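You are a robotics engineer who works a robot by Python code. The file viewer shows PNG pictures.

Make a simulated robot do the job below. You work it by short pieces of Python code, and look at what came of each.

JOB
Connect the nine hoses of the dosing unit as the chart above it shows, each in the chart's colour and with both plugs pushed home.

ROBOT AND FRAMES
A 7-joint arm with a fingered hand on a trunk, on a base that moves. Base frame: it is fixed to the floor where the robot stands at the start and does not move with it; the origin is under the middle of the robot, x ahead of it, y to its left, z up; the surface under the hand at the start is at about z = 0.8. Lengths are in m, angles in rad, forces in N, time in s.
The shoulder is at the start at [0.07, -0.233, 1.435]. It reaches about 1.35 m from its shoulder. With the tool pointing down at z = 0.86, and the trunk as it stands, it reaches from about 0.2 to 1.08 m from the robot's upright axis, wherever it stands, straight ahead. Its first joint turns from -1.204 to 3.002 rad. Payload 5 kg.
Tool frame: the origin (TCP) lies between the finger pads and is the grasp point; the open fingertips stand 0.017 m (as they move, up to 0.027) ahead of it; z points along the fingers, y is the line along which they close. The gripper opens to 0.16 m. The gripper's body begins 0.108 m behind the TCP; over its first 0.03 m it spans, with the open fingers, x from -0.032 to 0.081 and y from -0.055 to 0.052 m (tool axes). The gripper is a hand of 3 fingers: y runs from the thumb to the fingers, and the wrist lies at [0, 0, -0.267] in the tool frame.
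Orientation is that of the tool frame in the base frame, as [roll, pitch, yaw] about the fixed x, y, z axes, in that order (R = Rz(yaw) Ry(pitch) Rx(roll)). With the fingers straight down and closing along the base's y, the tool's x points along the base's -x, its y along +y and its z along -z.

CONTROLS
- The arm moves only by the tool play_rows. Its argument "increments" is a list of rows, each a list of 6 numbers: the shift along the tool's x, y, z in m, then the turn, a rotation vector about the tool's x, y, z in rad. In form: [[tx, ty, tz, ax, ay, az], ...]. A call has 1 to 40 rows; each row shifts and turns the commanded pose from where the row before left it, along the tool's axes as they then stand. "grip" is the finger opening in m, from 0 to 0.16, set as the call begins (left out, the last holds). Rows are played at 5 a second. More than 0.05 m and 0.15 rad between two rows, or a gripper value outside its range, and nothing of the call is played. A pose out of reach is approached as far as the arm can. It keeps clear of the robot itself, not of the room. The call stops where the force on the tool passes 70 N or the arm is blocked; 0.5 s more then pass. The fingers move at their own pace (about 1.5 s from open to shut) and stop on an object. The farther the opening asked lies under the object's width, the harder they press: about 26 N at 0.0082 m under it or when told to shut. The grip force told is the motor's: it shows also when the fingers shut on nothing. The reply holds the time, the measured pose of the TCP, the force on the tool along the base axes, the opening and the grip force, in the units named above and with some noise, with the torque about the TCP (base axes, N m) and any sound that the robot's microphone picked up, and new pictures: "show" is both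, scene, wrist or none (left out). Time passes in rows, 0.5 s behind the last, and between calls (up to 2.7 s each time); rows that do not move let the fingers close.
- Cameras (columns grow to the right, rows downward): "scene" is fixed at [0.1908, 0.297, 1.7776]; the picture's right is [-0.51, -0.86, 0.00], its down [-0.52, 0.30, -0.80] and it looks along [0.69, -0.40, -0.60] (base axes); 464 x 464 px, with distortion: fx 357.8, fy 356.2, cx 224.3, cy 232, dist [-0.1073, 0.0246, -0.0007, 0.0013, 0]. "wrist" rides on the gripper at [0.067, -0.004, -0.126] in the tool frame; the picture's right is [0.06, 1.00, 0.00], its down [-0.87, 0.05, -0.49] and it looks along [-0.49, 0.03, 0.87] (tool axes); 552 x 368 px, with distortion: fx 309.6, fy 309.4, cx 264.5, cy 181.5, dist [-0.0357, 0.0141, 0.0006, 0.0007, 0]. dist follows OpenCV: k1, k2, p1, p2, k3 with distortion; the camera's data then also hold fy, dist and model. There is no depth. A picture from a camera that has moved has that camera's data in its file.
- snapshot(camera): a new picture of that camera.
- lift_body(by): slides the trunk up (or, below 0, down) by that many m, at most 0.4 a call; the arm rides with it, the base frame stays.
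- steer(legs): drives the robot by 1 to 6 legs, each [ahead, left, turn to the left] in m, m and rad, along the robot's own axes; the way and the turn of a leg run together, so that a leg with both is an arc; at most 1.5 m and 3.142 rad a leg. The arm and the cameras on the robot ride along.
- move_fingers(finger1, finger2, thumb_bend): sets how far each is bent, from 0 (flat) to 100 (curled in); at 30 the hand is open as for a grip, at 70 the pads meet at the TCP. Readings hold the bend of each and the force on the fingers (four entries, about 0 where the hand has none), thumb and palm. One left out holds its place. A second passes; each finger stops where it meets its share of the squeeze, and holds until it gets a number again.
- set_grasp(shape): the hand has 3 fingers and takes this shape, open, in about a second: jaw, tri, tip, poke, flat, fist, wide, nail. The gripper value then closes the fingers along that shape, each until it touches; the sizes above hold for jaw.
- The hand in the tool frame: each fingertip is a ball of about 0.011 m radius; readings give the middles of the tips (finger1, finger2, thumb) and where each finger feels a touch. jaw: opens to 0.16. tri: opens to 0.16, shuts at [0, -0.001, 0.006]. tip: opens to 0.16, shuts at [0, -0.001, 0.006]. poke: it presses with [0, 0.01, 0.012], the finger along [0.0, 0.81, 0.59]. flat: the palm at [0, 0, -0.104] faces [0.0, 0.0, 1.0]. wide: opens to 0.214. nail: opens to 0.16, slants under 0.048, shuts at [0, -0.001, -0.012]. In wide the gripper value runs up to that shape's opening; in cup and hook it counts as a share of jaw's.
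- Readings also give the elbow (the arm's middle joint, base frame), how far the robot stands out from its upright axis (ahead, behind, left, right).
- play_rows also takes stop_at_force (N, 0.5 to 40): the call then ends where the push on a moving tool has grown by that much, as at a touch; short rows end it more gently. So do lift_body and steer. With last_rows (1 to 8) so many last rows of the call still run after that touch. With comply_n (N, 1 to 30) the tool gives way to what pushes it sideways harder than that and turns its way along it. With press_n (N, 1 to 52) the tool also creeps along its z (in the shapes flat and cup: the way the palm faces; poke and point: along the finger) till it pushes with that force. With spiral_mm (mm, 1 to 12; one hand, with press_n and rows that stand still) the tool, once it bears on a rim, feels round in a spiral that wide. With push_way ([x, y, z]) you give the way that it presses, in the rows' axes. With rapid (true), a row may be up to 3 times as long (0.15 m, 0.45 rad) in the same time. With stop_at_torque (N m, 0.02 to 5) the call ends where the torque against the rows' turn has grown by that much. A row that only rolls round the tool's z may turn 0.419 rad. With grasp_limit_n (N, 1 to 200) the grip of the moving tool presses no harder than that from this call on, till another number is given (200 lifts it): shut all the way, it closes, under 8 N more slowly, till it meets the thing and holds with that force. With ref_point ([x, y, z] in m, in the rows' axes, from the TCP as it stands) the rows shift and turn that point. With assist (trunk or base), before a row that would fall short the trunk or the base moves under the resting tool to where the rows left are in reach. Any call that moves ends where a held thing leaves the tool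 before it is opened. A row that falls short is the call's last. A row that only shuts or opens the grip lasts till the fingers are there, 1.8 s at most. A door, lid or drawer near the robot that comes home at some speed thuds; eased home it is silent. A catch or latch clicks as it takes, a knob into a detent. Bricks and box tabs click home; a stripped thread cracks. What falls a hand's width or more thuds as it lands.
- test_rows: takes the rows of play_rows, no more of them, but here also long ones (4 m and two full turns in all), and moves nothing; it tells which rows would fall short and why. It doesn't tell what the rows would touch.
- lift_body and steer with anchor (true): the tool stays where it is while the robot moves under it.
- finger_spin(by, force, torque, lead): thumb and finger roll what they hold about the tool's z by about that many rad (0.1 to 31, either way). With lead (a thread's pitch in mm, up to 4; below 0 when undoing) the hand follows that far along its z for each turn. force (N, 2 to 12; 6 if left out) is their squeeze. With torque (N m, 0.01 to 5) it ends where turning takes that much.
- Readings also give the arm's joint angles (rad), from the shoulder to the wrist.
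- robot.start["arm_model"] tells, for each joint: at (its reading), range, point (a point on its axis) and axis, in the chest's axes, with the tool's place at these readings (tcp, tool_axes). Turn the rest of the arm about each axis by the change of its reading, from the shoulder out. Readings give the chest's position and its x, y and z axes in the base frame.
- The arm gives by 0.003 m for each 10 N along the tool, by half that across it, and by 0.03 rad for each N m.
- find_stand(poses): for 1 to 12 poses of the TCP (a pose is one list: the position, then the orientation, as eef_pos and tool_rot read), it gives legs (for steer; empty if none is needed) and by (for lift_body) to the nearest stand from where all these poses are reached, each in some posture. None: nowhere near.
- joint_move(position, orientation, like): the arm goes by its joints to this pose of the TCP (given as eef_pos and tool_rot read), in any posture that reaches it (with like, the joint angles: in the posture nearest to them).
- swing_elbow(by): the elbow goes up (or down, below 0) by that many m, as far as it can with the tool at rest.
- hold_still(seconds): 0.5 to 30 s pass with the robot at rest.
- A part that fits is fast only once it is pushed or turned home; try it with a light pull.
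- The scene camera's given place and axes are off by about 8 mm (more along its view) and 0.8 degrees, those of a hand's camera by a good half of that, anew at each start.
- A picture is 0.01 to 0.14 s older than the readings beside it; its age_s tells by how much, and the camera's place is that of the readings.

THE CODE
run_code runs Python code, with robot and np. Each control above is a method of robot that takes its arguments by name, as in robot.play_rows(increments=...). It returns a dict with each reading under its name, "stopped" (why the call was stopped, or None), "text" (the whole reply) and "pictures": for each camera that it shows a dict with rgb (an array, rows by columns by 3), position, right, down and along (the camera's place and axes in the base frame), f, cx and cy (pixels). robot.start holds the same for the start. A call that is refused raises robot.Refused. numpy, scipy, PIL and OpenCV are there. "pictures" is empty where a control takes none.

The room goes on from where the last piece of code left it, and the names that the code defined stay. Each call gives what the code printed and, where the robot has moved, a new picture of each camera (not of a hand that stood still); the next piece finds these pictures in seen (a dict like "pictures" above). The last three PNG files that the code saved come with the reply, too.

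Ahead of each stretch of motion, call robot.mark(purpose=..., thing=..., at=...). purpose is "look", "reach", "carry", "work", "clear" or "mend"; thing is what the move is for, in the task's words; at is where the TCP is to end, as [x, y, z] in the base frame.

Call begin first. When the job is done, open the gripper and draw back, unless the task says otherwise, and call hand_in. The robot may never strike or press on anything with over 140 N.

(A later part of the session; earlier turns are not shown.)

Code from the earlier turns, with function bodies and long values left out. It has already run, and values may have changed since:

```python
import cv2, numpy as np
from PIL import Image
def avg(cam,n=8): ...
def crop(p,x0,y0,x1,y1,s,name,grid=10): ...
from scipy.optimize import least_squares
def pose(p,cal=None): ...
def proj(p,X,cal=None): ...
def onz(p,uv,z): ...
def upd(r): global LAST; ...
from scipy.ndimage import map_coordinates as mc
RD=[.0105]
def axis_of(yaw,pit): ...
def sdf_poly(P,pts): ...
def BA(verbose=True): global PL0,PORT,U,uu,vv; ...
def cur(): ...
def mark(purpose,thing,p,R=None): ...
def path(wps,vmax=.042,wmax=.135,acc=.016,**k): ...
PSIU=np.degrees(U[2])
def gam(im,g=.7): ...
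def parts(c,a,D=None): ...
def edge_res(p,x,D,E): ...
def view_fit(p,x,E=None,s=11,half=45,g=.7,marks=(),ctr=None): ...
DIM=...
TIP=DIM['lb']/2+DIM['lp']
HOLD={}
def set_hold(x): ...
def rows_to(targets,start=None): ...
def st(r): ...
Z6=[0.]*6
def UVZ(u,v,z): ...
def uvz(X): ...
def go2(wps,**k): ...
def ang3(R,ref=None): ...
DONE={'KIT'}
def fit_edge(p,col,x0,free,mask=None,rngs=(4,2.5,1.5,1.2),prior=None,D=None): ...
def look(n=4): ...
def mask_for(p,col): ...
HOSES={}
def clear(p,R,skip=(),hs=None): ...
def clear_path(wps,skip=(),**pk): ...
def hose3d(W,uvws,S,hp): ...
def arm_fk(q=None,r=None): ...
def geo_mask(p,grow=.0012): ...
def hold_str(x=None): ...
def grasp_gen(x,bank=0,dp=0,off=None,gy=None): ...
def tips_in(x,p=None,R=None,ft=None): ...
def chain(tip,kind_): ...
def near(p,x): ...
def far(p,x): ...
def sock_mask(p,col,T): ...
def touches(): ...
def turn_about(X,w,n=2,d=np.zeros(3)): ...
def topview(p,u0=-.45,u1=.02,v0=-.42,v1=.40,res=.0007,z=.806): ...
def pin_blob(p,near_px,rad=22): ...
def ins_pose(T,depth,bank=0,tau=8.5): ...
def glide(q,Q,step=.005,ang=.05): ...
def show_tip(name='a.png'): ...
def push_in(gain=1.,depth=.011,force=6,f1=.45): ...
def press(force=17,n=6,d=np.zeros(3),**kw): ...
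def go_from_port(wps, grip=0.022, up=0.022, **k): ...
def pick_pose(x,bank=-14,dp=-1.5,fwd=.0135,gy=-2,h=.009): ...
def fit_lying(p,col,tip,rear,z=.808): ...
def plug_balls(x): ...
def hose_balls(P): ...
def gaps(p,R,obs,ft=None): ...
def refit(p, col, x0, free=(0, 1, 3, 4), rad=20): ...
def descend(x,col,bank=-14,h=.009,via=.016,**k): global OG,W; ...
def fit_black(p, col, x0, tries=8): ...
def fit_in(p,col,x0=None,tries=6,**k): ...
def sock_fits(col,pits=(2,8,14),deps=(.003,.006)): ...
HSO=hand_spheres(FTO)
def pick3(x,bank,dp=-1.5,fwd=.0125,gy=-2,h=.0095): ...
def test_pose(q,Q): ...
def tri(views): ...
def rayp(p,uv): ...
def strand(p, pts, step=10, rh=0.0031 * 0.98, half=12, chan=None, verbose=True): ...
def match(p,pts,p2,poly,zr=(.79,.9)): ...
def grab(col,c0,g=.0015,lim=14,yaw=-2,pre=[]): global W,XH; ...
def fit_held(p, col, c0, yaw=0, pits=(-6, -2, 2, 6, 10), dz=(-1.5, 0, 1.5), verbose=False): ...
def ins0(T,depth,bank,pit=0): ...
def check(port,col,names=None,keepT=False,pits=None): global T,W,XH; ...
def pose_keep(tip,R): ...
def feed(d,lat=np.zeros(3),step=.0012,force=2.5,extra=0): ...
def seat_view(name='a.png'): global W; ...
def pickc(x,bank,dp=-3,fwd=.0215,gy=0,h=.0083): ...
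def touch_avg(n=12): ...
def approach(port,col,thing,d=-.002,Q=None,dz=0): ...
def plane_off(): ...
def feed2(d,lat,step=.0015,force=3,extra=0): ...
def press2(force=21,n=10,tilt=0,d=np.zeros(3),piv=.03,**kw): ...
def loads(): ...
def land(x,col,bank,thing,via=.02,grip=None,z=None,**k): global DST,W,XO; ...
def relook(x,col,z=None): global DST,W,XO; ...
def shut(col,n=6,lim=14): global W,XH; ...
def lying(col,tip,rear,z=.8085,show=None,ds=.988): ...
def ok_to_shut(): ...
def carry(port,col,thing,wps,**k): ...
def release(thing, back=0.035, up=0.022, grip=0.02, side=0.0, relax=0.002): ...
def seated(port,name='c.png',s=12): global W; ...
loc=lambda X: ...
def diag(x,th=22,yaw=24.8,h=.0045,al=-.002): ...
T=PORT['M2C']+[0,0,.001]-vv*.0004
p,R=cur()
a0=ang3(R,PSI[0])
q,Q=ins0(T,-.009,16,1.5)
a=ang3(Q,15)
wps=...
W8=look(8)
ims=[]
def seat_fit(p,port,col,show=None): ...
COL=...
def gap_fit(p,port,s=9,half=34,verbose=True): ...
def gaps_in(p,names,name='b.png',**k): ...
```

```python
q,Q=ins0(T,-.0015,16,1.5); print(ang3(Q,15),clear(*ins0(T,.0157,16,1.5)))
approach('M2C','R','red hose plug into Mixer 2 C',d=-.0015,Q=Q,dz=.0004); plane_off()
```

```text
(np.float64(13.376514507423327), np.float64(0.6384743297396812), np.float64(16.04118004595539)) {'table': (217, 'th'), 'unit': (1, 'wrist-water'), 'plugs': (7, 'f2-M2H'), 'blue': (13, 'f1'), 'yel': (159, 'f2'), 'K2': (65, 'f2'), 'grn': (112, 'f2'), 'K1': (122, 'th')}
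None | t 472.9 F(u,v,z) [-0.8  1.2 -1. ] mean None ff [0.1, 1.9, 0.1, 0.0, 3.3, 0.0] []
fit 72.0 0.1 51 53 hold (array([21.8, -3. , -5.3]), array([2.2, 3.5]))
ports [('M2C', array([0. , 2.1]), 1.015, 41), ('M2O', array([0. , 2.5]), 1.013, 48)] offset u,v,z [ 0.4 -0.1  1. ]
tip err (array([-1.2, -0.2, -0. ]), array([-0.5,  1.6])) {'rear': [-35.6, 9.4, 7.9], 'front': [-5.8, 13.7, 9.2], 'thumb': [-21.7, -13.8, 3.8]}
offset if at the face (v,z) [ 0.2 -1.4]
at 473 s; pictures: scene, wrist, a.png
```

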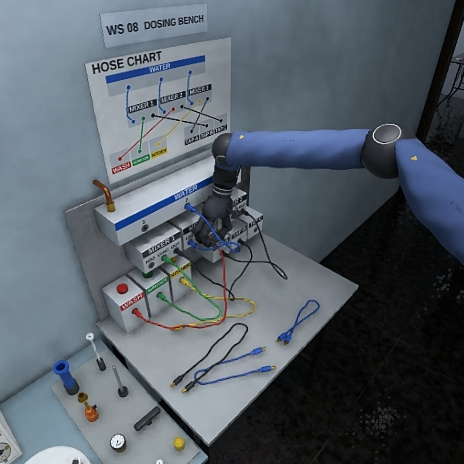

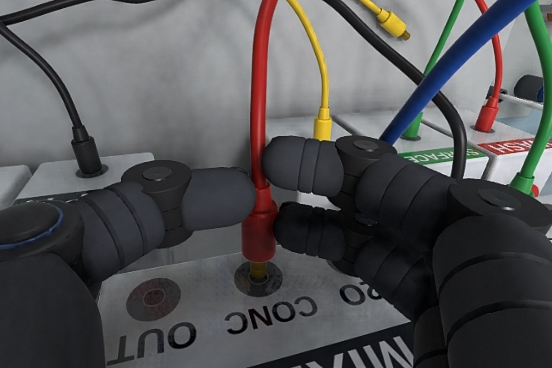

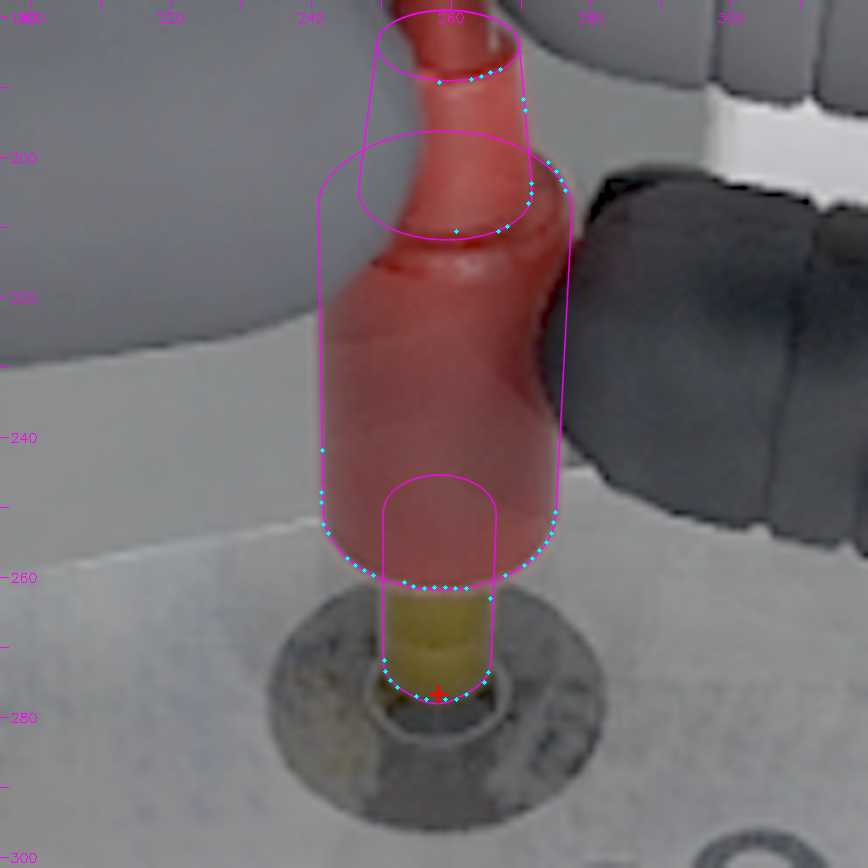

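```python
r=feed(.012,np.array([0,0,.0005]),step=.0015,force=3); seat_view(); print(clear(*cur()))
```

```text
stopped in row 7: the force on the tool changed by as much as was asked; the commanded pose now lies on the row's line, as far along as the tool got | t 474.8 F(u,v,z) [-0.1  0.8 -0.6] mean None ff [0.0, 2.3, 0.0, 0.1, 4.1, 0.1] []
moved [ 7.4 -0.4  0. ] tip [ 6.1 -0.7 -0. ]
{'table': (218, 'th'), 'unit': (9, 'wrist-water'), 'plugs': (9, 'f2-M2H'), 'blue': (13, 'f1'), 'yel': (160, 'f2'), 'K2': (64, 'f2'), 'grn': (112, 'f2'), 'K1': (122, 'th')}
at 475 s; pictures: scene, wrist, a.png
```

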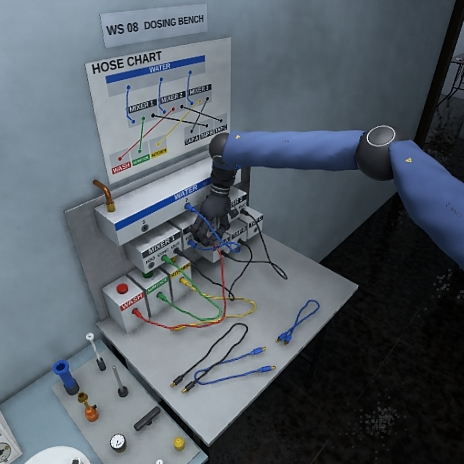

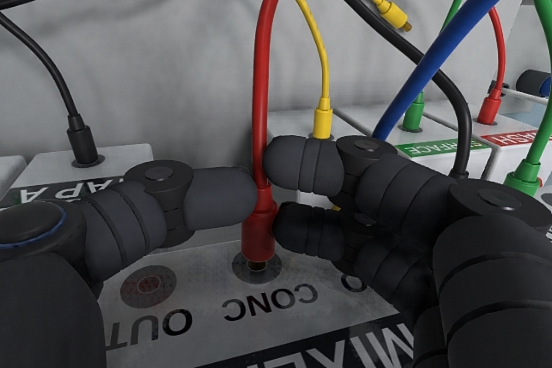

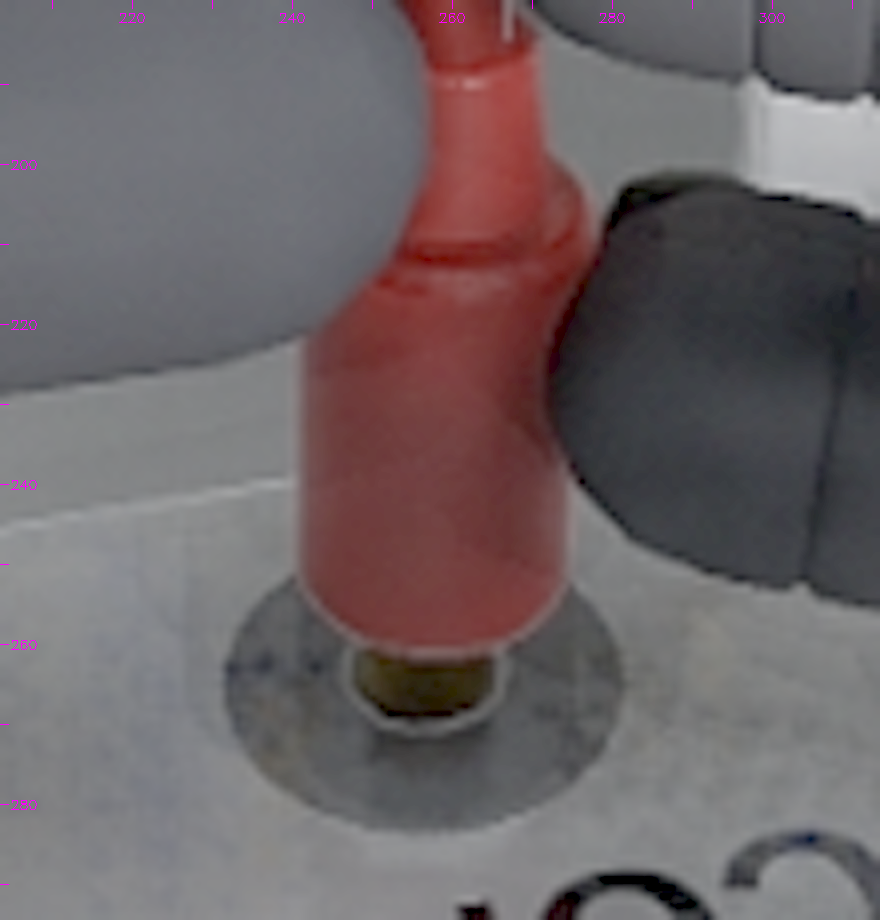

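```python
ok=press2(22,11,tilt=2.2,d=[0,0,.0012],grasp_limit_n=20); print(ok); loads(); seat_view()
```

```text
None | t 477.2 F(u,v,z) [-23.4   0.4  -0.5] mean [-14.6, -4.74, -0.74] ff [0.1, 3.1, 0.0, 0.1, 22.7, 0.0] [('heard', 'snap')]
  moved [11.  -0.6 -0.1] [None, [-17.5, 5.9, 4.8], [-27.8, -3.5, -5.6]] (2, 'f2-M2')
True
F [-15.3  -0.6  -0.7] M about the mouth [ 0.014  0.033 -0.07 ] hand [13.2  2.3 16.1] tip (array([17.2, -1.7,  1.4]), array([-1.1,  3.3]))
at 477 s; pictures: scene, wrist, a.png
```

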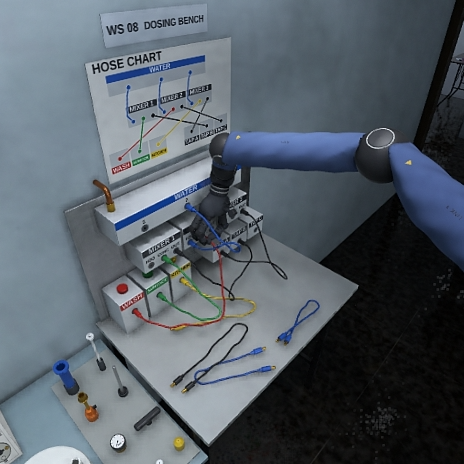

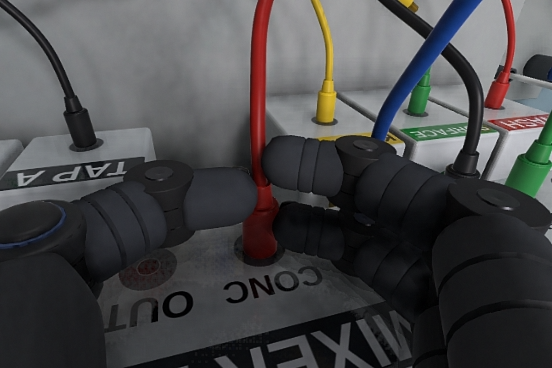

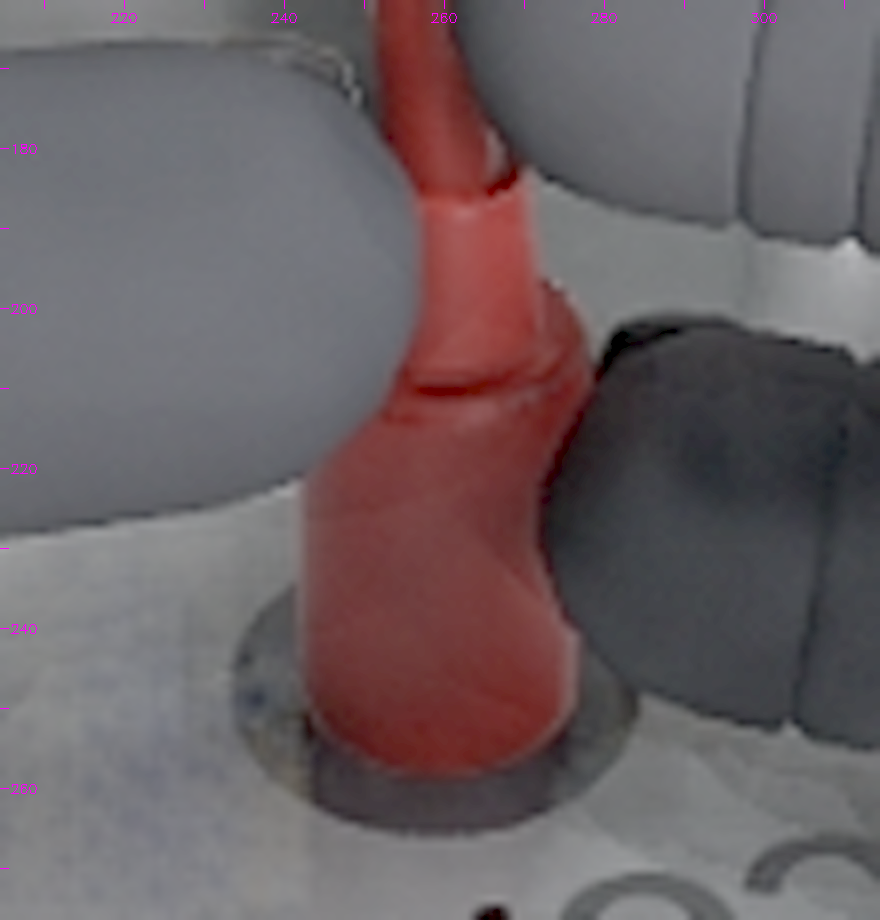

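```python
DONE.add('M2C'); WM2C=look(8)
gaps_in(WM2C,['M2C','TA'],'a.png',half=40,s=7); gaps_in(WM2C,['KIT','SURF','WASH'],'b.png',half=26,s=8); gaps_in(WM2C,['M1O','M1C'],'c.png',half=36,s=8)
```

```text
M2C gap mm -0.1 view angle 46 dist 0.15 edges 37 37 res 0.14 [ 0.8 -0.8 -0.1 -0.1  0.1  0.9]
TA gap mm 0.93 view angle 67 dist 0.27 edges 46 64 res 0.15 [ 0.7 -0.8  0.9  0.3  0.8 -0.2]
KIT gap mm 0.99 view angle 69 dist 0.3 edges 45 35 res 0.15 [ 0.7 -1.2  1.   0.5  0.7  0.2]
SURF gap mm 1.42 view angle 73 dist 0.35 edges 45 34 res 0.11 [ 0.4 -1.   1.4  0.4  0.5  0.3]
WASH gap mm -0.7 view angle 76 dist 0.42 edges 26 40 res 0.13 [-0.1 -0.8 -0.7  0.5  0.4  0.3]
M1O failed IndexError('index -1 is out of bounds for axis 0 with size 0')
M1C gap mm 1.8 view angle 64 dist 0.24 edges 10 58 res 0.08 [-4.4 -2.   1.8  4.7  2.   0.2]
at 477 s; pictures: a.png, b.png, c.png
```

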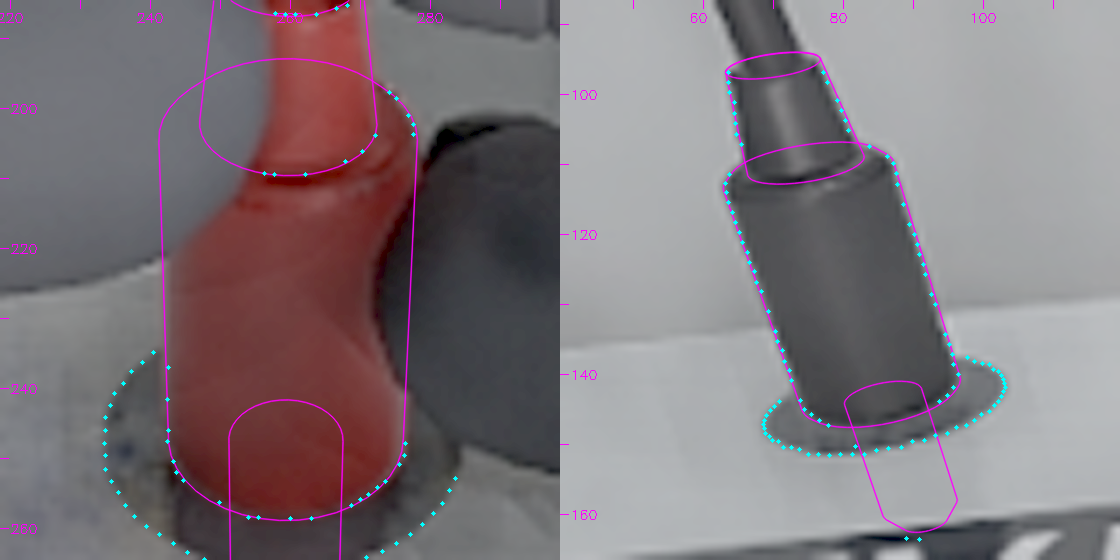

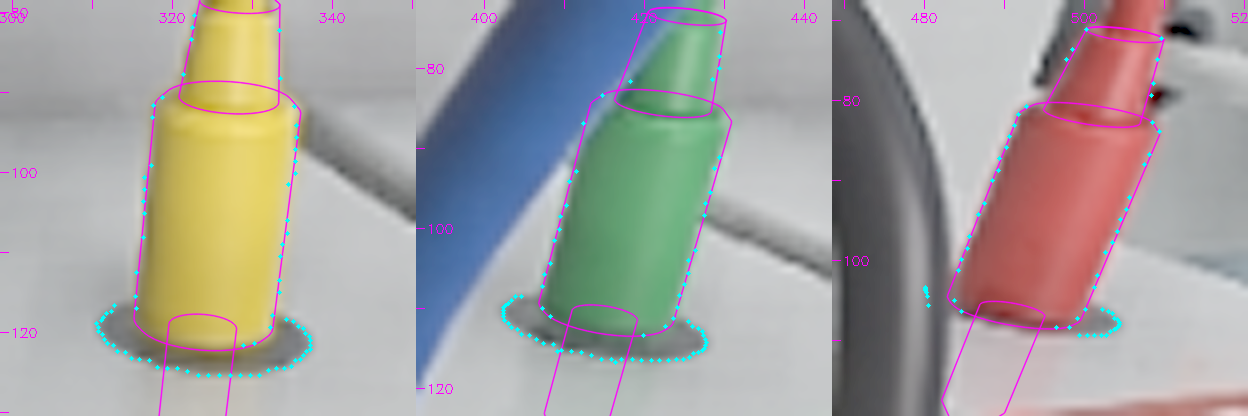

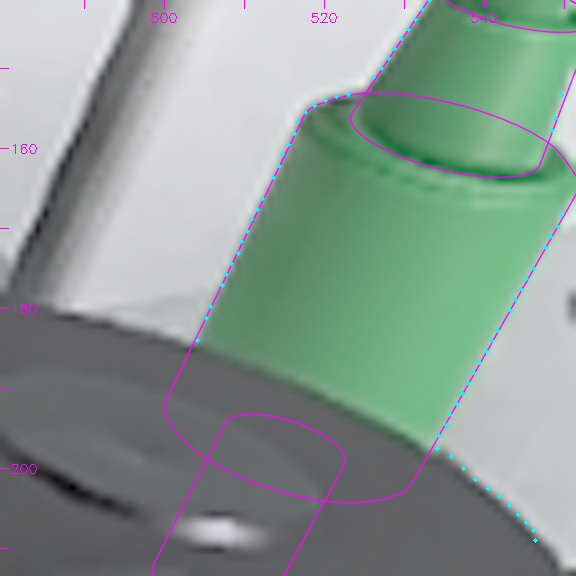

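```python
release('red hose plug in Mixer 2 C',side=-.008); W=look(8); WR=W
gaps_in(W,['M2C','M2H'],'a.png',half=40,s=7); gaps_in(W,['M1O','M1C'],'c.png',half=36,s=8); print(clear(*cur(),hs=HSO))
```

```text
None | t 478.7 F(u,v,z) [0.3 0.1 1.1] mean None ff [0.1, 0.0, 0.1, 0.0, 0.0, 0.0] []
M2C gap mm 0.05 view angle 45 dist 0.19 edges 46 53 res 0.18 [ 0.9 -0.8  0.  -0.3  0.3 -0.5]
M2H failed IndexError('index -1 is out of bounds for axis 0 with size 0')
M1O failed IndexError('index -1 is out of bounds for axis 0 with size 0')
M1C failed IndexError('index -1 is out of bounds for axis 0 with size 0')
{'table': (242, 'th'), 'unit': (35, 'palm-water'), 'plugs': (25, 'f2-W2'), 'blue': (6, 'f1'), 'yel': (190, 'f2'), 'K2': (84, 'f2'), 'grn': (128, 'f2'), 'K1': (120, 'th')}
at 479 s; pictures: scene, wrist, a.png
```

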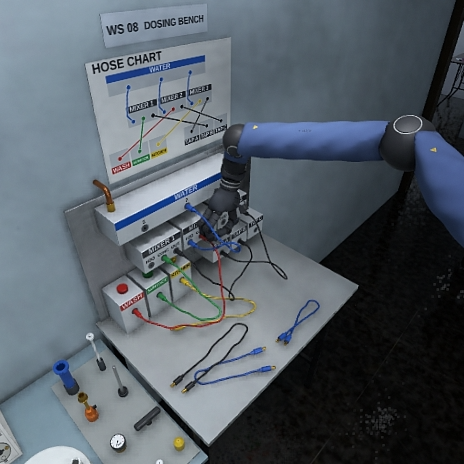

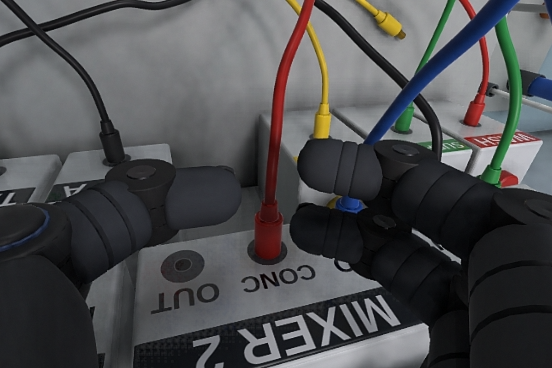

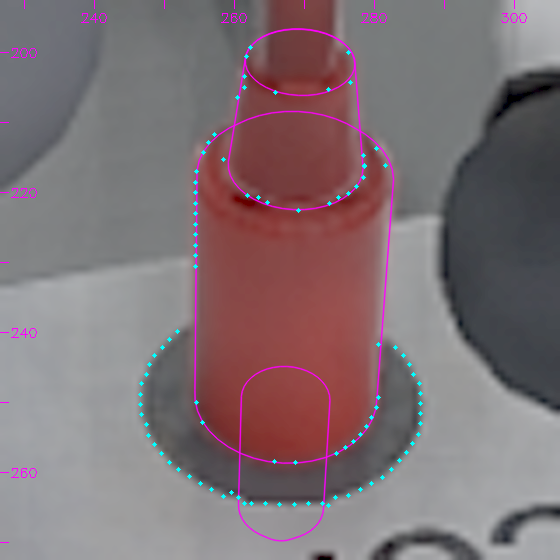

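```python
S=avg('scene',8); SR=S
Image.fromarray(gam(crop(S,115,215,325,400,5.5,None),.7)).save('b.png')
Image.fromarray(gam(crop(W,0,0,552,368,2,None,grid=20),.7)).save('c.png')
print(HOLD, hold_str())
```

```text
{'c': array([-0.02148985, -0.00302556,  0.00642844]), 'a': array([-0.99920732,  0.03891105, -0.00840605])} (array([21.8, -3. , -5.3]), array([2.2, 3.5]))
at 479 s; pictures: b.png, c.png
```

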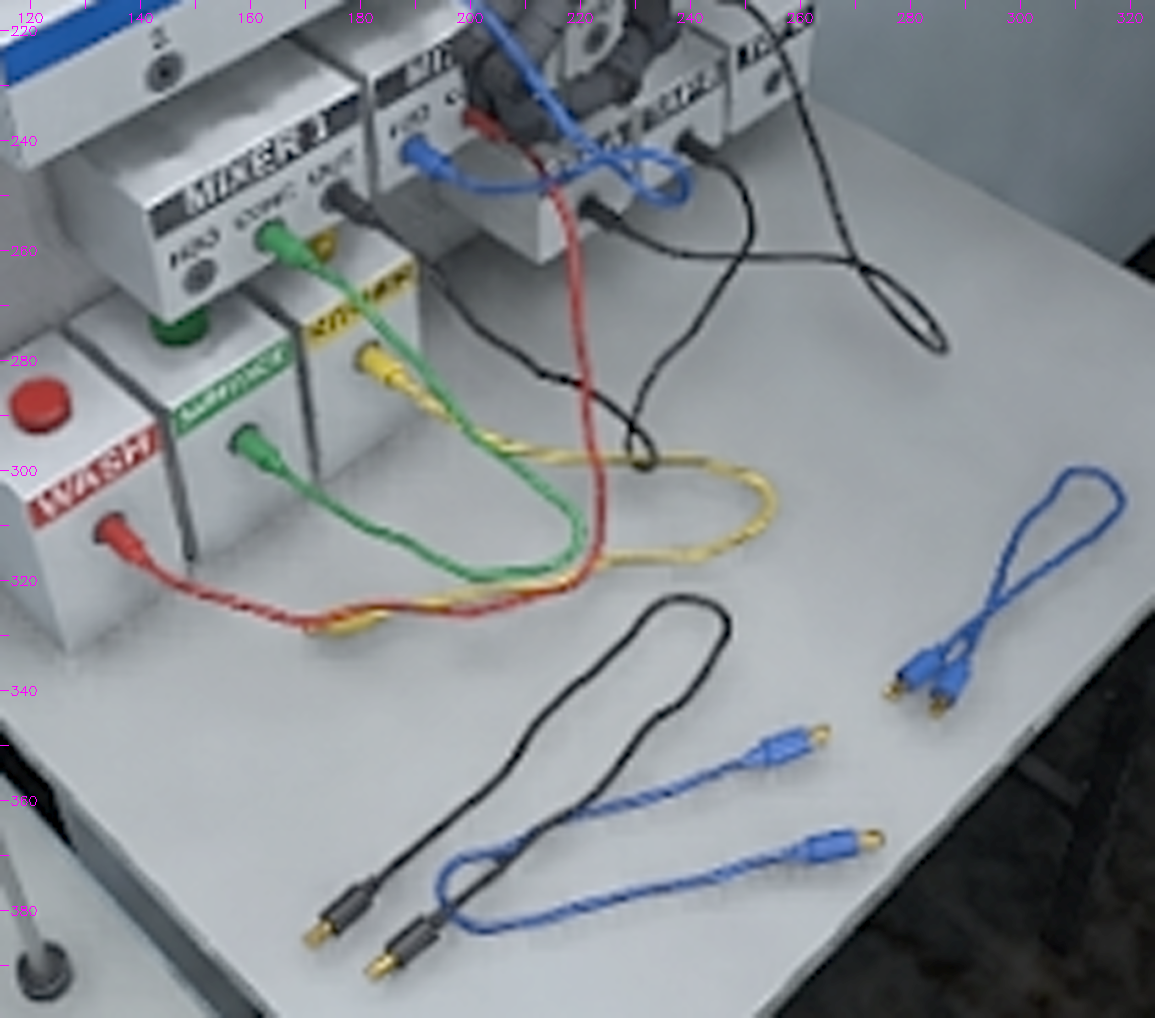

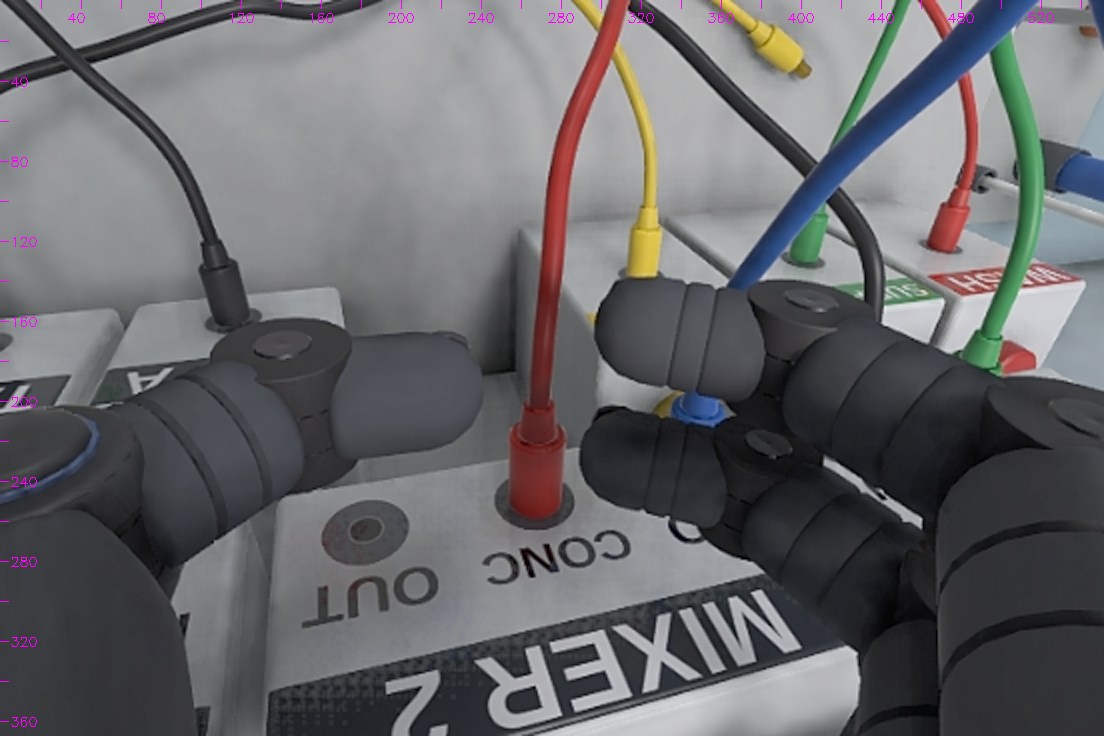

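```python
redS=[(206,238),(213,246),(218,256),(220,280),(223,300),(223,315),(216,322),(200,326),(185,325),(172,328),(150,322),(140,315)]
hose3d(W,[(271,180),(276,120),(282,75),(298,35),(309,3)],S,redS[:6])
hose3d(W,[(103,110),(85,80),(40,32),(5,2)],S,[(226,255),(236,260),(250,261),(270,262),(280,268)])
hose3d(W,[(5,38),(60,22),(115,3),(160,6)],S,[(250,260),(242,272),(233,284),(229,294)])
hose3d(W,[(437,150),(425,108),(380,62),(322,5)],S,[(182,256),(192,264),(202,275),(214,283),(228,290),(234,298)])
for z in(.83,.86,.89,.92): print(z,[uvz(onz(S,[q],z))[:2].round(3).tolist() for q in redS[4:10]])
```

```text
(271, 180) [-0.0463  0.0012  1.022 ] 0.3
(276, 120) [-0.0756  0.0062  1.0104] 0.2
(282, 75) [-0.0956  0.0123  0.9986] 0.0
(298, 35) [-0.1127  0.0257  0.9828] 0.1
(309, 3) [-0.1275  0.0378  0.9656] 0.1
(103, 110) [-0.0459 -0.1015  0.8886] 0.1
(85, 80) [-0.0691 -0.1102  0.8827] 0.3
(40, 32) [-0.1046 -0.129   0.8883] 0.3
(5, 2) [-0.1227 -0.1434  0.8884] 0.1
(5, 38) [-0.0989 -0.1584  0.8711] 0.7
(60, 22) [-0.1089 -0.1197  0.8694] 0.1
(115, 3) [-0.1215 -0.0785  0.8713] 0.1
(160, 6) [-0.1179 -0.0466  0.8425] 0.2
(437, 150) [-0.0509  0.1112  1.0193] 0.1
(425, 108) [-0.074   0.1048  1.0057] 0.2
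(380, 62) [-0.0942  0.0907  0.9702] 0.1
(322, 5) [-0.1247  0.0633  0.929 ] 0.1
0.83 [[-0.139, 0.033], [-0.186, 0.081], [-0.19, 0.118], [-0.164, 0.166], [-0.126, 0.198], [-0.105, 0.235]]
0.86 [[-0.158, 0.052], [-0.203, 0.098], [-0.207, 0.134], [-0.182, 0.181], [-0.145, 0.211], [-0.125, 0.248]]
0.89 [[-0.176, 0.071], [-0.22, 0.116], [-0.224, 0.15], [-0.2, 0.195], [-0.164, 0.225], [-0.144, 0.26]]
0.92 [[-0.195, 0.09], [-0.237, 0.133], [-0.241, 0.167], [-0.217, 0.21], [-0.183, 0.239], [-0.164, 0.273]]
at 479 s; pictures: none, as the robot has not moved
```

```python
HOSES['red']=[(-.037,0,1.027),(-.076,.006,1.01),(-.113,.026,.983),(-.14,.05,.945),(-.18,.08,.90),(-.21,.11,.875),(-.21,.14,.865),(-.18,.18,.86),(-.145,.21,.86),(-.12,.25,.86),(-.07,.29,.88),(-.037,.3,.885)]
HOSES['K2']=[(-.037,.11,1.027),(-.074,.105,1.005),(-.094,.09,.97),(-.125,.063,.929),(-.15,.02,.86),(-.14,.01,.83),(-.12,-.047,.845),(-.118,-.08,.865),(-.109,-.12,.869),(-.098,-.16,.872),(-.07,-.195,.882),(-.037,-.2,.887)]
HOSES['K1']=[(-.037,-.1,.888),(-.069,-.11,.883),(-.105,-.129,.886),(-.123,-.143,.888),(-.18,-.19,.885),(-.25,-.19,.87),(-.17,-.21,.92),(-.09,-.21,.99),(-.037,-.21,1.027)]
HS=HSO
def seated_x(port,gap=0): return np.r_[PORT[port]-uu*(gap+.01315),np.radians(PSIU),0]
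xs=seated_x('TA',.001)
for b in(-5,0,3,6):
    G,Rg=pickc(xs,b,dp=1,h=.006,fwd=.0228); print(b,np.round(ang3(Rg,15),1),clear(G,Rg,skip=('TA',)))
G,Rg=pickc(xs,2,dp=1,h=.006,fwd=.0228); a=ang3(Rg,15)
wps=[(UVZ(-.085,-.085,1.04),15,4,10),(UVZ(-.075,-.10,.96),)+a,(G-uu*.012+[0,0,.026],)+a]
print(clear_path(wps,blend=.04)); rows,poses=path(wps,blend=.04); print(robot.test_rows(increments=rows)['text'][:100])
```

```text
-5 [15.7  4.  -5. ] {'table': (80, 'f1'), 'unit': (9, 'palm-M3'), 'plugs': (29, 'palm-M2C'), 'blue': (77, 'wrist'), 'yel': (111, 'f1'), 'K2': (42, 'th'), 'grn': (183, 'f1'), 'K1': (7, 'th'), 'red': (31, 'palm')}
0 [15.7  4.   0. ] {'table': (82, 'f1'), 'unit': (9, 'palm-M3'), 'plugs': (35, 'th-TB'), 'blue': (91, 'palm'), 'yel': (114, 'f1'), 'K2': (38, 'th'), 'grn': (186, 'f1'), 'K1': (7, 'th'), 'red': (42, 'palm')}
3 [15.7  4.   3. ] {'table': (81, 'th'), 'unit': (9, 'palm-M3'), 'plugs': (32, 'th-TB'), 'blue': (98, 'palm'), 'yel': (115, 'f1'), 'K2': (35, 'th'), 'grn': (187, 'f1'), 'K1': (7, 'th'), 'red': (48, 'palm')}
6 [15.7  4.   6. ] {'table': (80, 'th'), 'unit': (9, 'palm-M3'), 'plugs': (29, 'th-TB'), 'blue': (104, 'f2'), 'yel': (117, 'f1'), 'K2': (32, 'th'), 'grn': (190, 'f1'), 'K1': (7, 'th'), 'red': (55, 'palm')}
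(8, {'table': (107, 'th', 7), 'unit': (21, 'palm-M3', 7), 'plugs': (23, 'f2-TA', 7), 'blue': (13, 'f1', 0), 'yel': (123, 'f1', 7), 'K2': (50, 'th', 7), 'grn': (135, 'f2', 0), 'K1': (23, 'th', 7), 'red': (25, 'f2', 4)})
every row is in reach
fingertips at the last pose, as now bent (base frame): [[1.022, -0.216, 0.919]
at 479 s; pictures: scene, wrist
```

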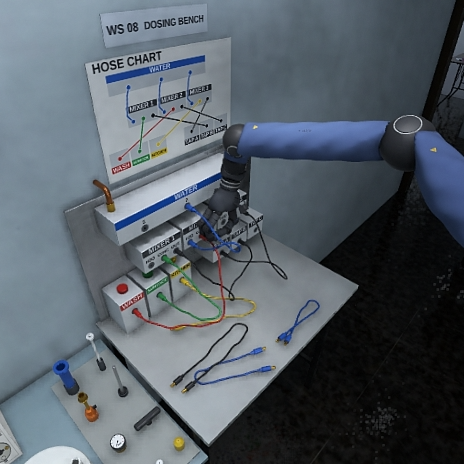

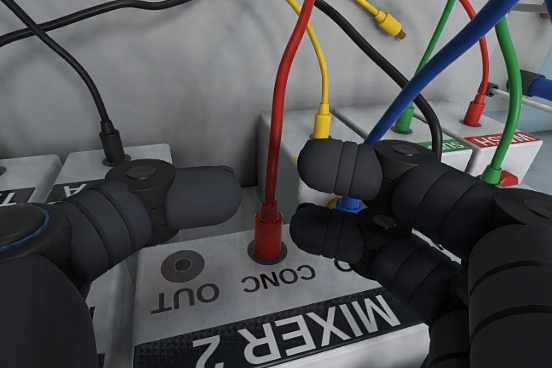

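```python
G,Rg=pickc(xs,2,dp=2,h=.006,fwd=.0228); a=ang3(Rg,15)
wps=[(UVZ(-.085,-.085,1.04),15,4,10),(UVZ(-.072,-.10,.96),)+a,(G-uu*.008+[0,0,.024],)+a]
mark('reach','black hose plug in Tap A, to press it fully home',G,Rg)
r=go2(wps,blend=.04,settle=1); print('forearm',uvz(arm_fk()[0][4]))
W=look(8); gaps_in(W,['TA','TB'],'a.png',half=45,s=7)
```

```text
9 rows; err mm [-1.7  0.1 -0.7] ang [15.4  4.9  2. ] | None t 480.9 F [-0.2, -0.9, -0.3] ff [0.0, 0.1, 0.0, 0.0, 0.0, 0.0] 
forearm [-0.0998 -0.0693  1.2611]
TA gap mm 1.14 view angle 46 dist 0.18 edges 46 78 res 0.19 [ 0.7 -0.3  1.1  0.6  1.  -1.2]
TB failed IndexError('index -1 is out of bounds for axis 0 with size 0')
at 481 s; pictures: scene, wrist, a.png
```

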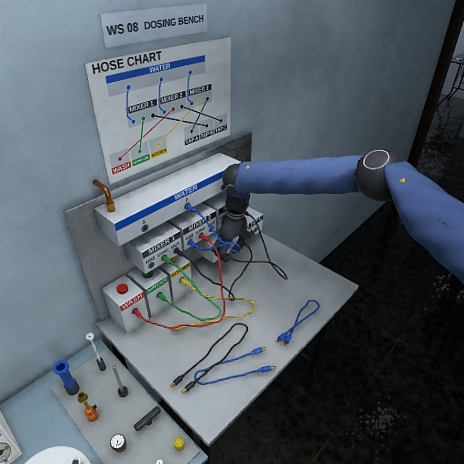

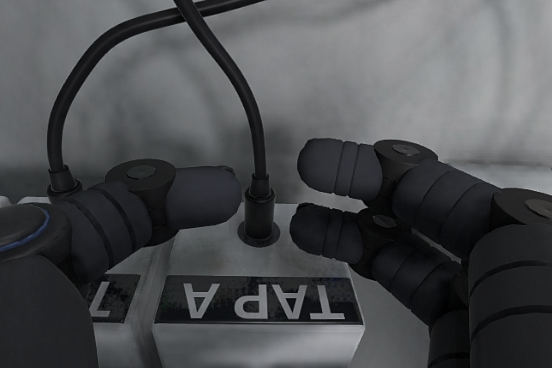

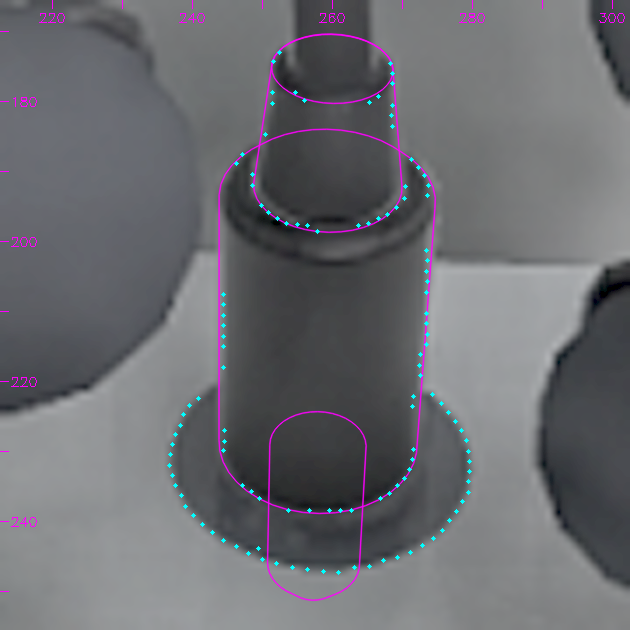

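```python
T=PORT['TA']-vv*.001; xs=np.r_[T-uu*.0143,np.radians(PSIU),0]
G,Rg=grasp_gen(xs,2,2,[.0228,-.002,-.0058],2); mark('reach','black hose plug in Tap A, to press it fully home',G,Rg)
r=upd(robot.play_rows(increments=rows_to(glide(G,Rg,step=.008))+[Z6],stop_at_force=4)); st(r); print(tips_in(xs))
if not r['stopped']:
    r=upd(robot.play_rows(increments=[Z6]*4,grip=0,grasp_limit_n=12)); st(r); print(tips_in(xs),touches()); set_hold(xs)
    W=look(6); gaps_in(W,['TA'],'a.png',half=45,s=8)
```

```text
None | t 483.1 F(u,v,z) [ 0.7 -0.1  0.7] mean None ff [0.0, 0.0, 0.0, 0.0, 0.0, 0.0] []
{'rear': [-36.2, 23.6, 6.3], 'front': [-6.2, 22.6, 8.7], 'thumb': [-23.2, -20.4, 6.8]}
None | t 484.9 F(u,v,z) [-1.1 -0.4  0.5] mean [-0.25, 0.02, 0.23] ff [0.0, 3.1, 0.0, 0.0, 4.4, 0.0] []
{'rear': [-37.0, 11.3, 6.5], 'front': [-6.8, 16.0, 7.5], 'thumb': [-23.7, -11.5, 7.9]} [None, [-20.0, 8.1, 3.7], [-32.7, -3.4, 0.6]]
TA gap mm 1.63 view angle 43 dist 0.15 edges 36 46 res 0.18 [-0.1  0.6  1.6  0.4  0.9  0.2]
at 485 s; pictures: scene, wrist, a.png
```

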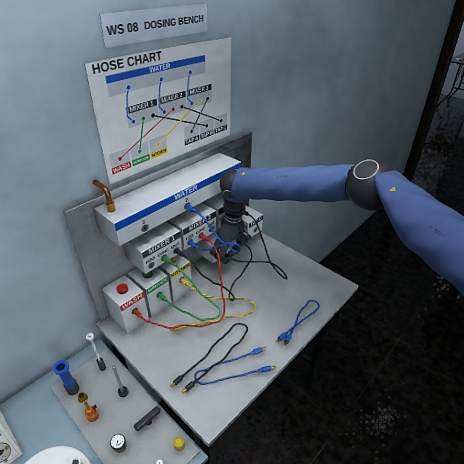

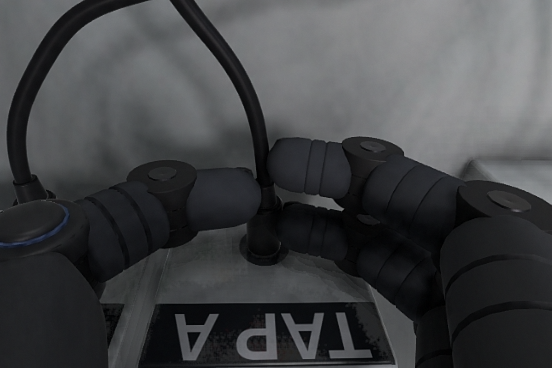

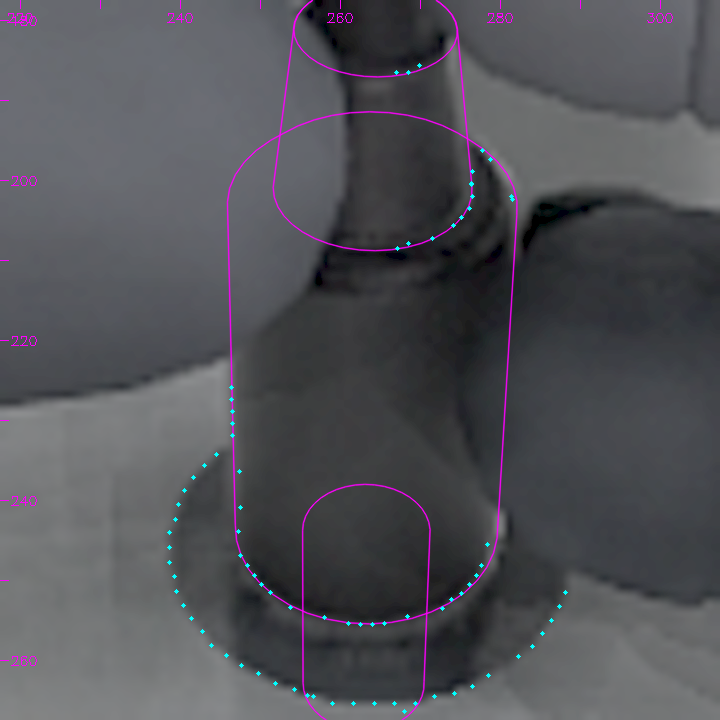

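```python
p,R=cur(); mark('work','black hose plug in Tap A, pressed fully home',p+uu*.002,R)
r=feed(.005,step=.0008,force=7); print(r['text'][:900])
W=look(6); gaps_in(W,['TA'],'a.png',half=45,s=8)
```

```text
stopped in row 6: the force on the tool changed by as much as was asked; the commanded pose now lies on the row's line, as far along as the tool got | t 486.6 F(u,v,z) [-3.3  1.5  0.4] mean None ff [0.0, 8.2, 0.0, 0.1, 12.0, 0.0] []
moved [ 1.7 -1.4 -1. ] tip [16.2 -1.4 -0.9]
time: 486.6
eef_pos: [1.0579, -0.2271, 0.8816]
tool_rot: [3.106, 0.089, -2.901]
wrist_force: [-3.6, 0.5, 0.4]
moment: [-0.02, -0.03, 0.05]
opening: 0.0021
finger_force: 11.9
shape: nail
bend: [76.0, 73.0, 60.0]
finger forces: [0.0, 8.2, 0.0, 0.1, 12.0, 0.0]
fingertips: [[0.015, 0.0067, -0.0131], [-0.0152, 0.0145, -0.0107], [0.0006, -0.0135, -0.0134]]
touch: [-, [-0.0175, 0.0065, -0.0047], [-0.0051, -0.0052, -0.0038]]
joint angles: [1.639, 0.262, -2.208, 0.817, -1.026, 0.45, 0.443]
elbow: [0.6209, -0.3498, 1.3821]
joints allow a turn about the tool's z of: [2.967, -3.665]
trunk travel left (down, up): [-0.756, 0.184]
robot x, y, heading: [-0.0028, -0.0001, -0.001]
stands out: [1.099, 0.28, 0.28, 0.453]
chest position: [0.0065, -0.0046, 1.3662]
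chest axes: [[1.0, 0.0001, -0.0057], [-0.0001, 1.0, 0.0031], [0.0057, -0.0031, 1.0]]
stops so far: 1
stopped in row 6: the force on the tool change
TA gap mm 1.52 view angle 43 dist 0.15 edges 36 28 res 0.17 [ 0.7  0.2  1.5  0.4  0.5 -1.5]
at 487 s; pictures: scene, wrist, a.png
```

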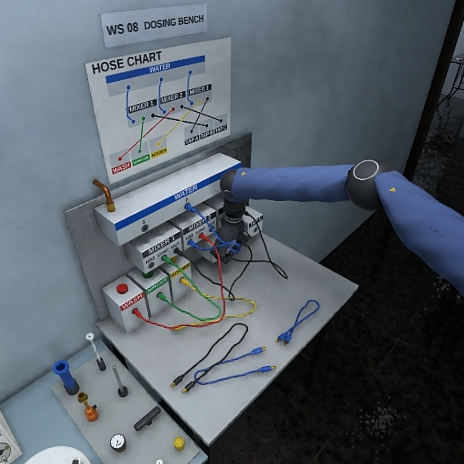

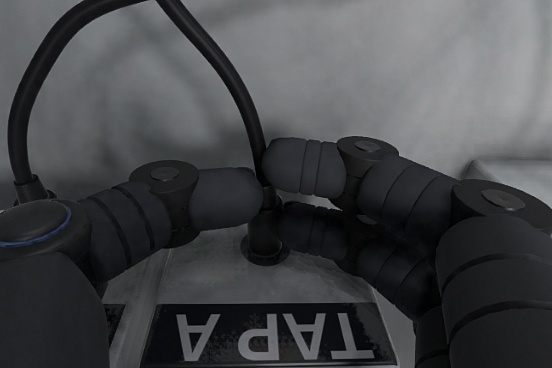

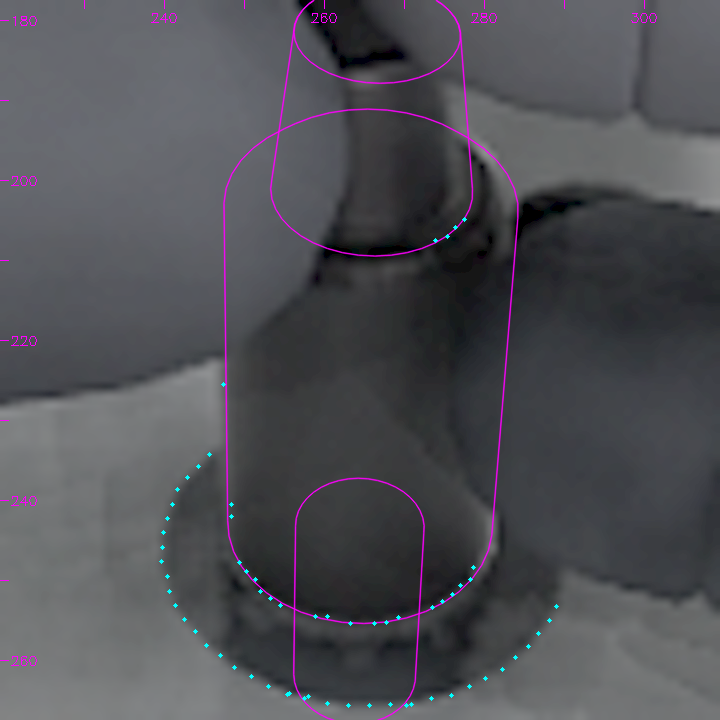

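```python
ok=press2(22,8,tilt=0,d=[0,0,.0008],grasp_limit_n=20); print(ok); loads()
W=look(6); gaps_in(W,['TA'],'a.png',half=45,s=8)
```

```text
None | t 488.4 F(u,v,z) [-21.9   3.    2.3] mean [-21.58, -2.36, 2.64] ff [0.0, 14.3, 0.1, 0.0, 31.1, 0.0] []
  moved [ 0.9 -0.8  1.7] [None, [-13.4, 7.8, -0.1], [-28.0, -5.0, -1.5]] (6, 'f2-TA')
False
F [-21.4   3.6   2.6] M about the mouth [-0.003  0.039 -0.105] hand [13.9  4.9  2. ] tip (array([17.1, -2.2,  0.6]), array([ 0. , -0.1]))
TA gap mm 0.72 view angle 44 dist 0.15 edges 36 26 res 0.19 [ 0.7 -0.8  0.7  0.3 -0.3 -0.9]
at 488 s; pictures: scene, wrist, a.png
```

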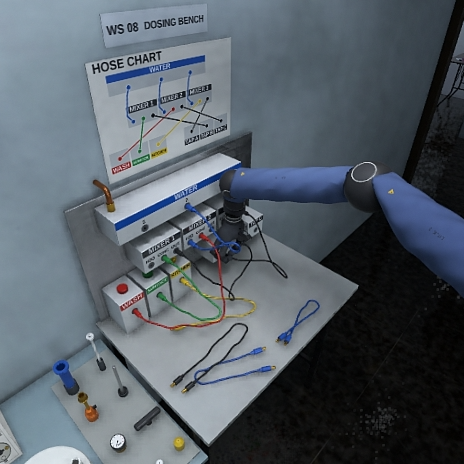

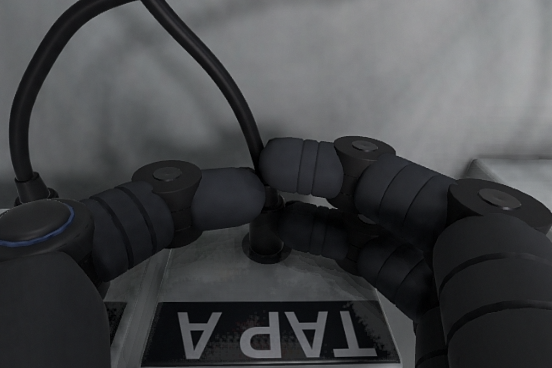

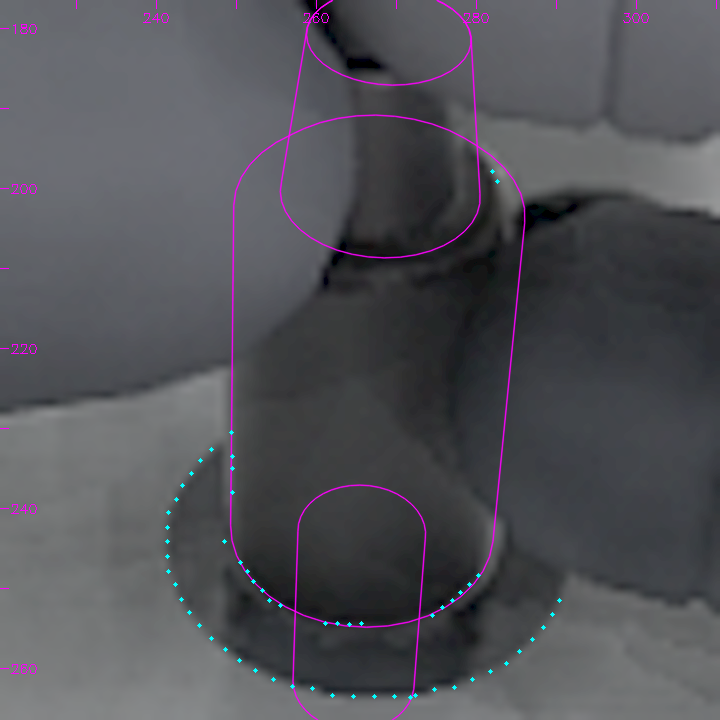

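```python
release('black hose plug in Tap A',back=.02); W=look(8); gaps_in(W,['TA'],'a.png',half=45,s=8); print(uvz(cur()[0]))
try: seat_fit(W,'TB','K','c.png')
except Exception as e: print(e)
```

```text
None | t 489.9 F(u,v,z) [ 0.7 -0.2 -1.1] mean None ff [0.0, 0.0, 0.0, 0.0, 0.0, 0.0] []
TA gap mm 0.17 view angle 46 dist 0.18 edges 46 64 res 0.25 [1.2 0.9 0.2 1.  1.4 0.1]
[-0.0523 -0.1017  0.92  ]
0.0157 [-0.0007 -0.0006  0.    ] [15.7  0. ] 0.09 11 11
0.0137 [-0.0026 -0.0004  0.    ] [15.6  0.1] 0.16 15 17
0.0117 [-0.0024 -0.0005  0.    ] [15.6  0.1] 0.16 13 14
at 490 s; pictures: scene, wrist, a.png, c.png
```

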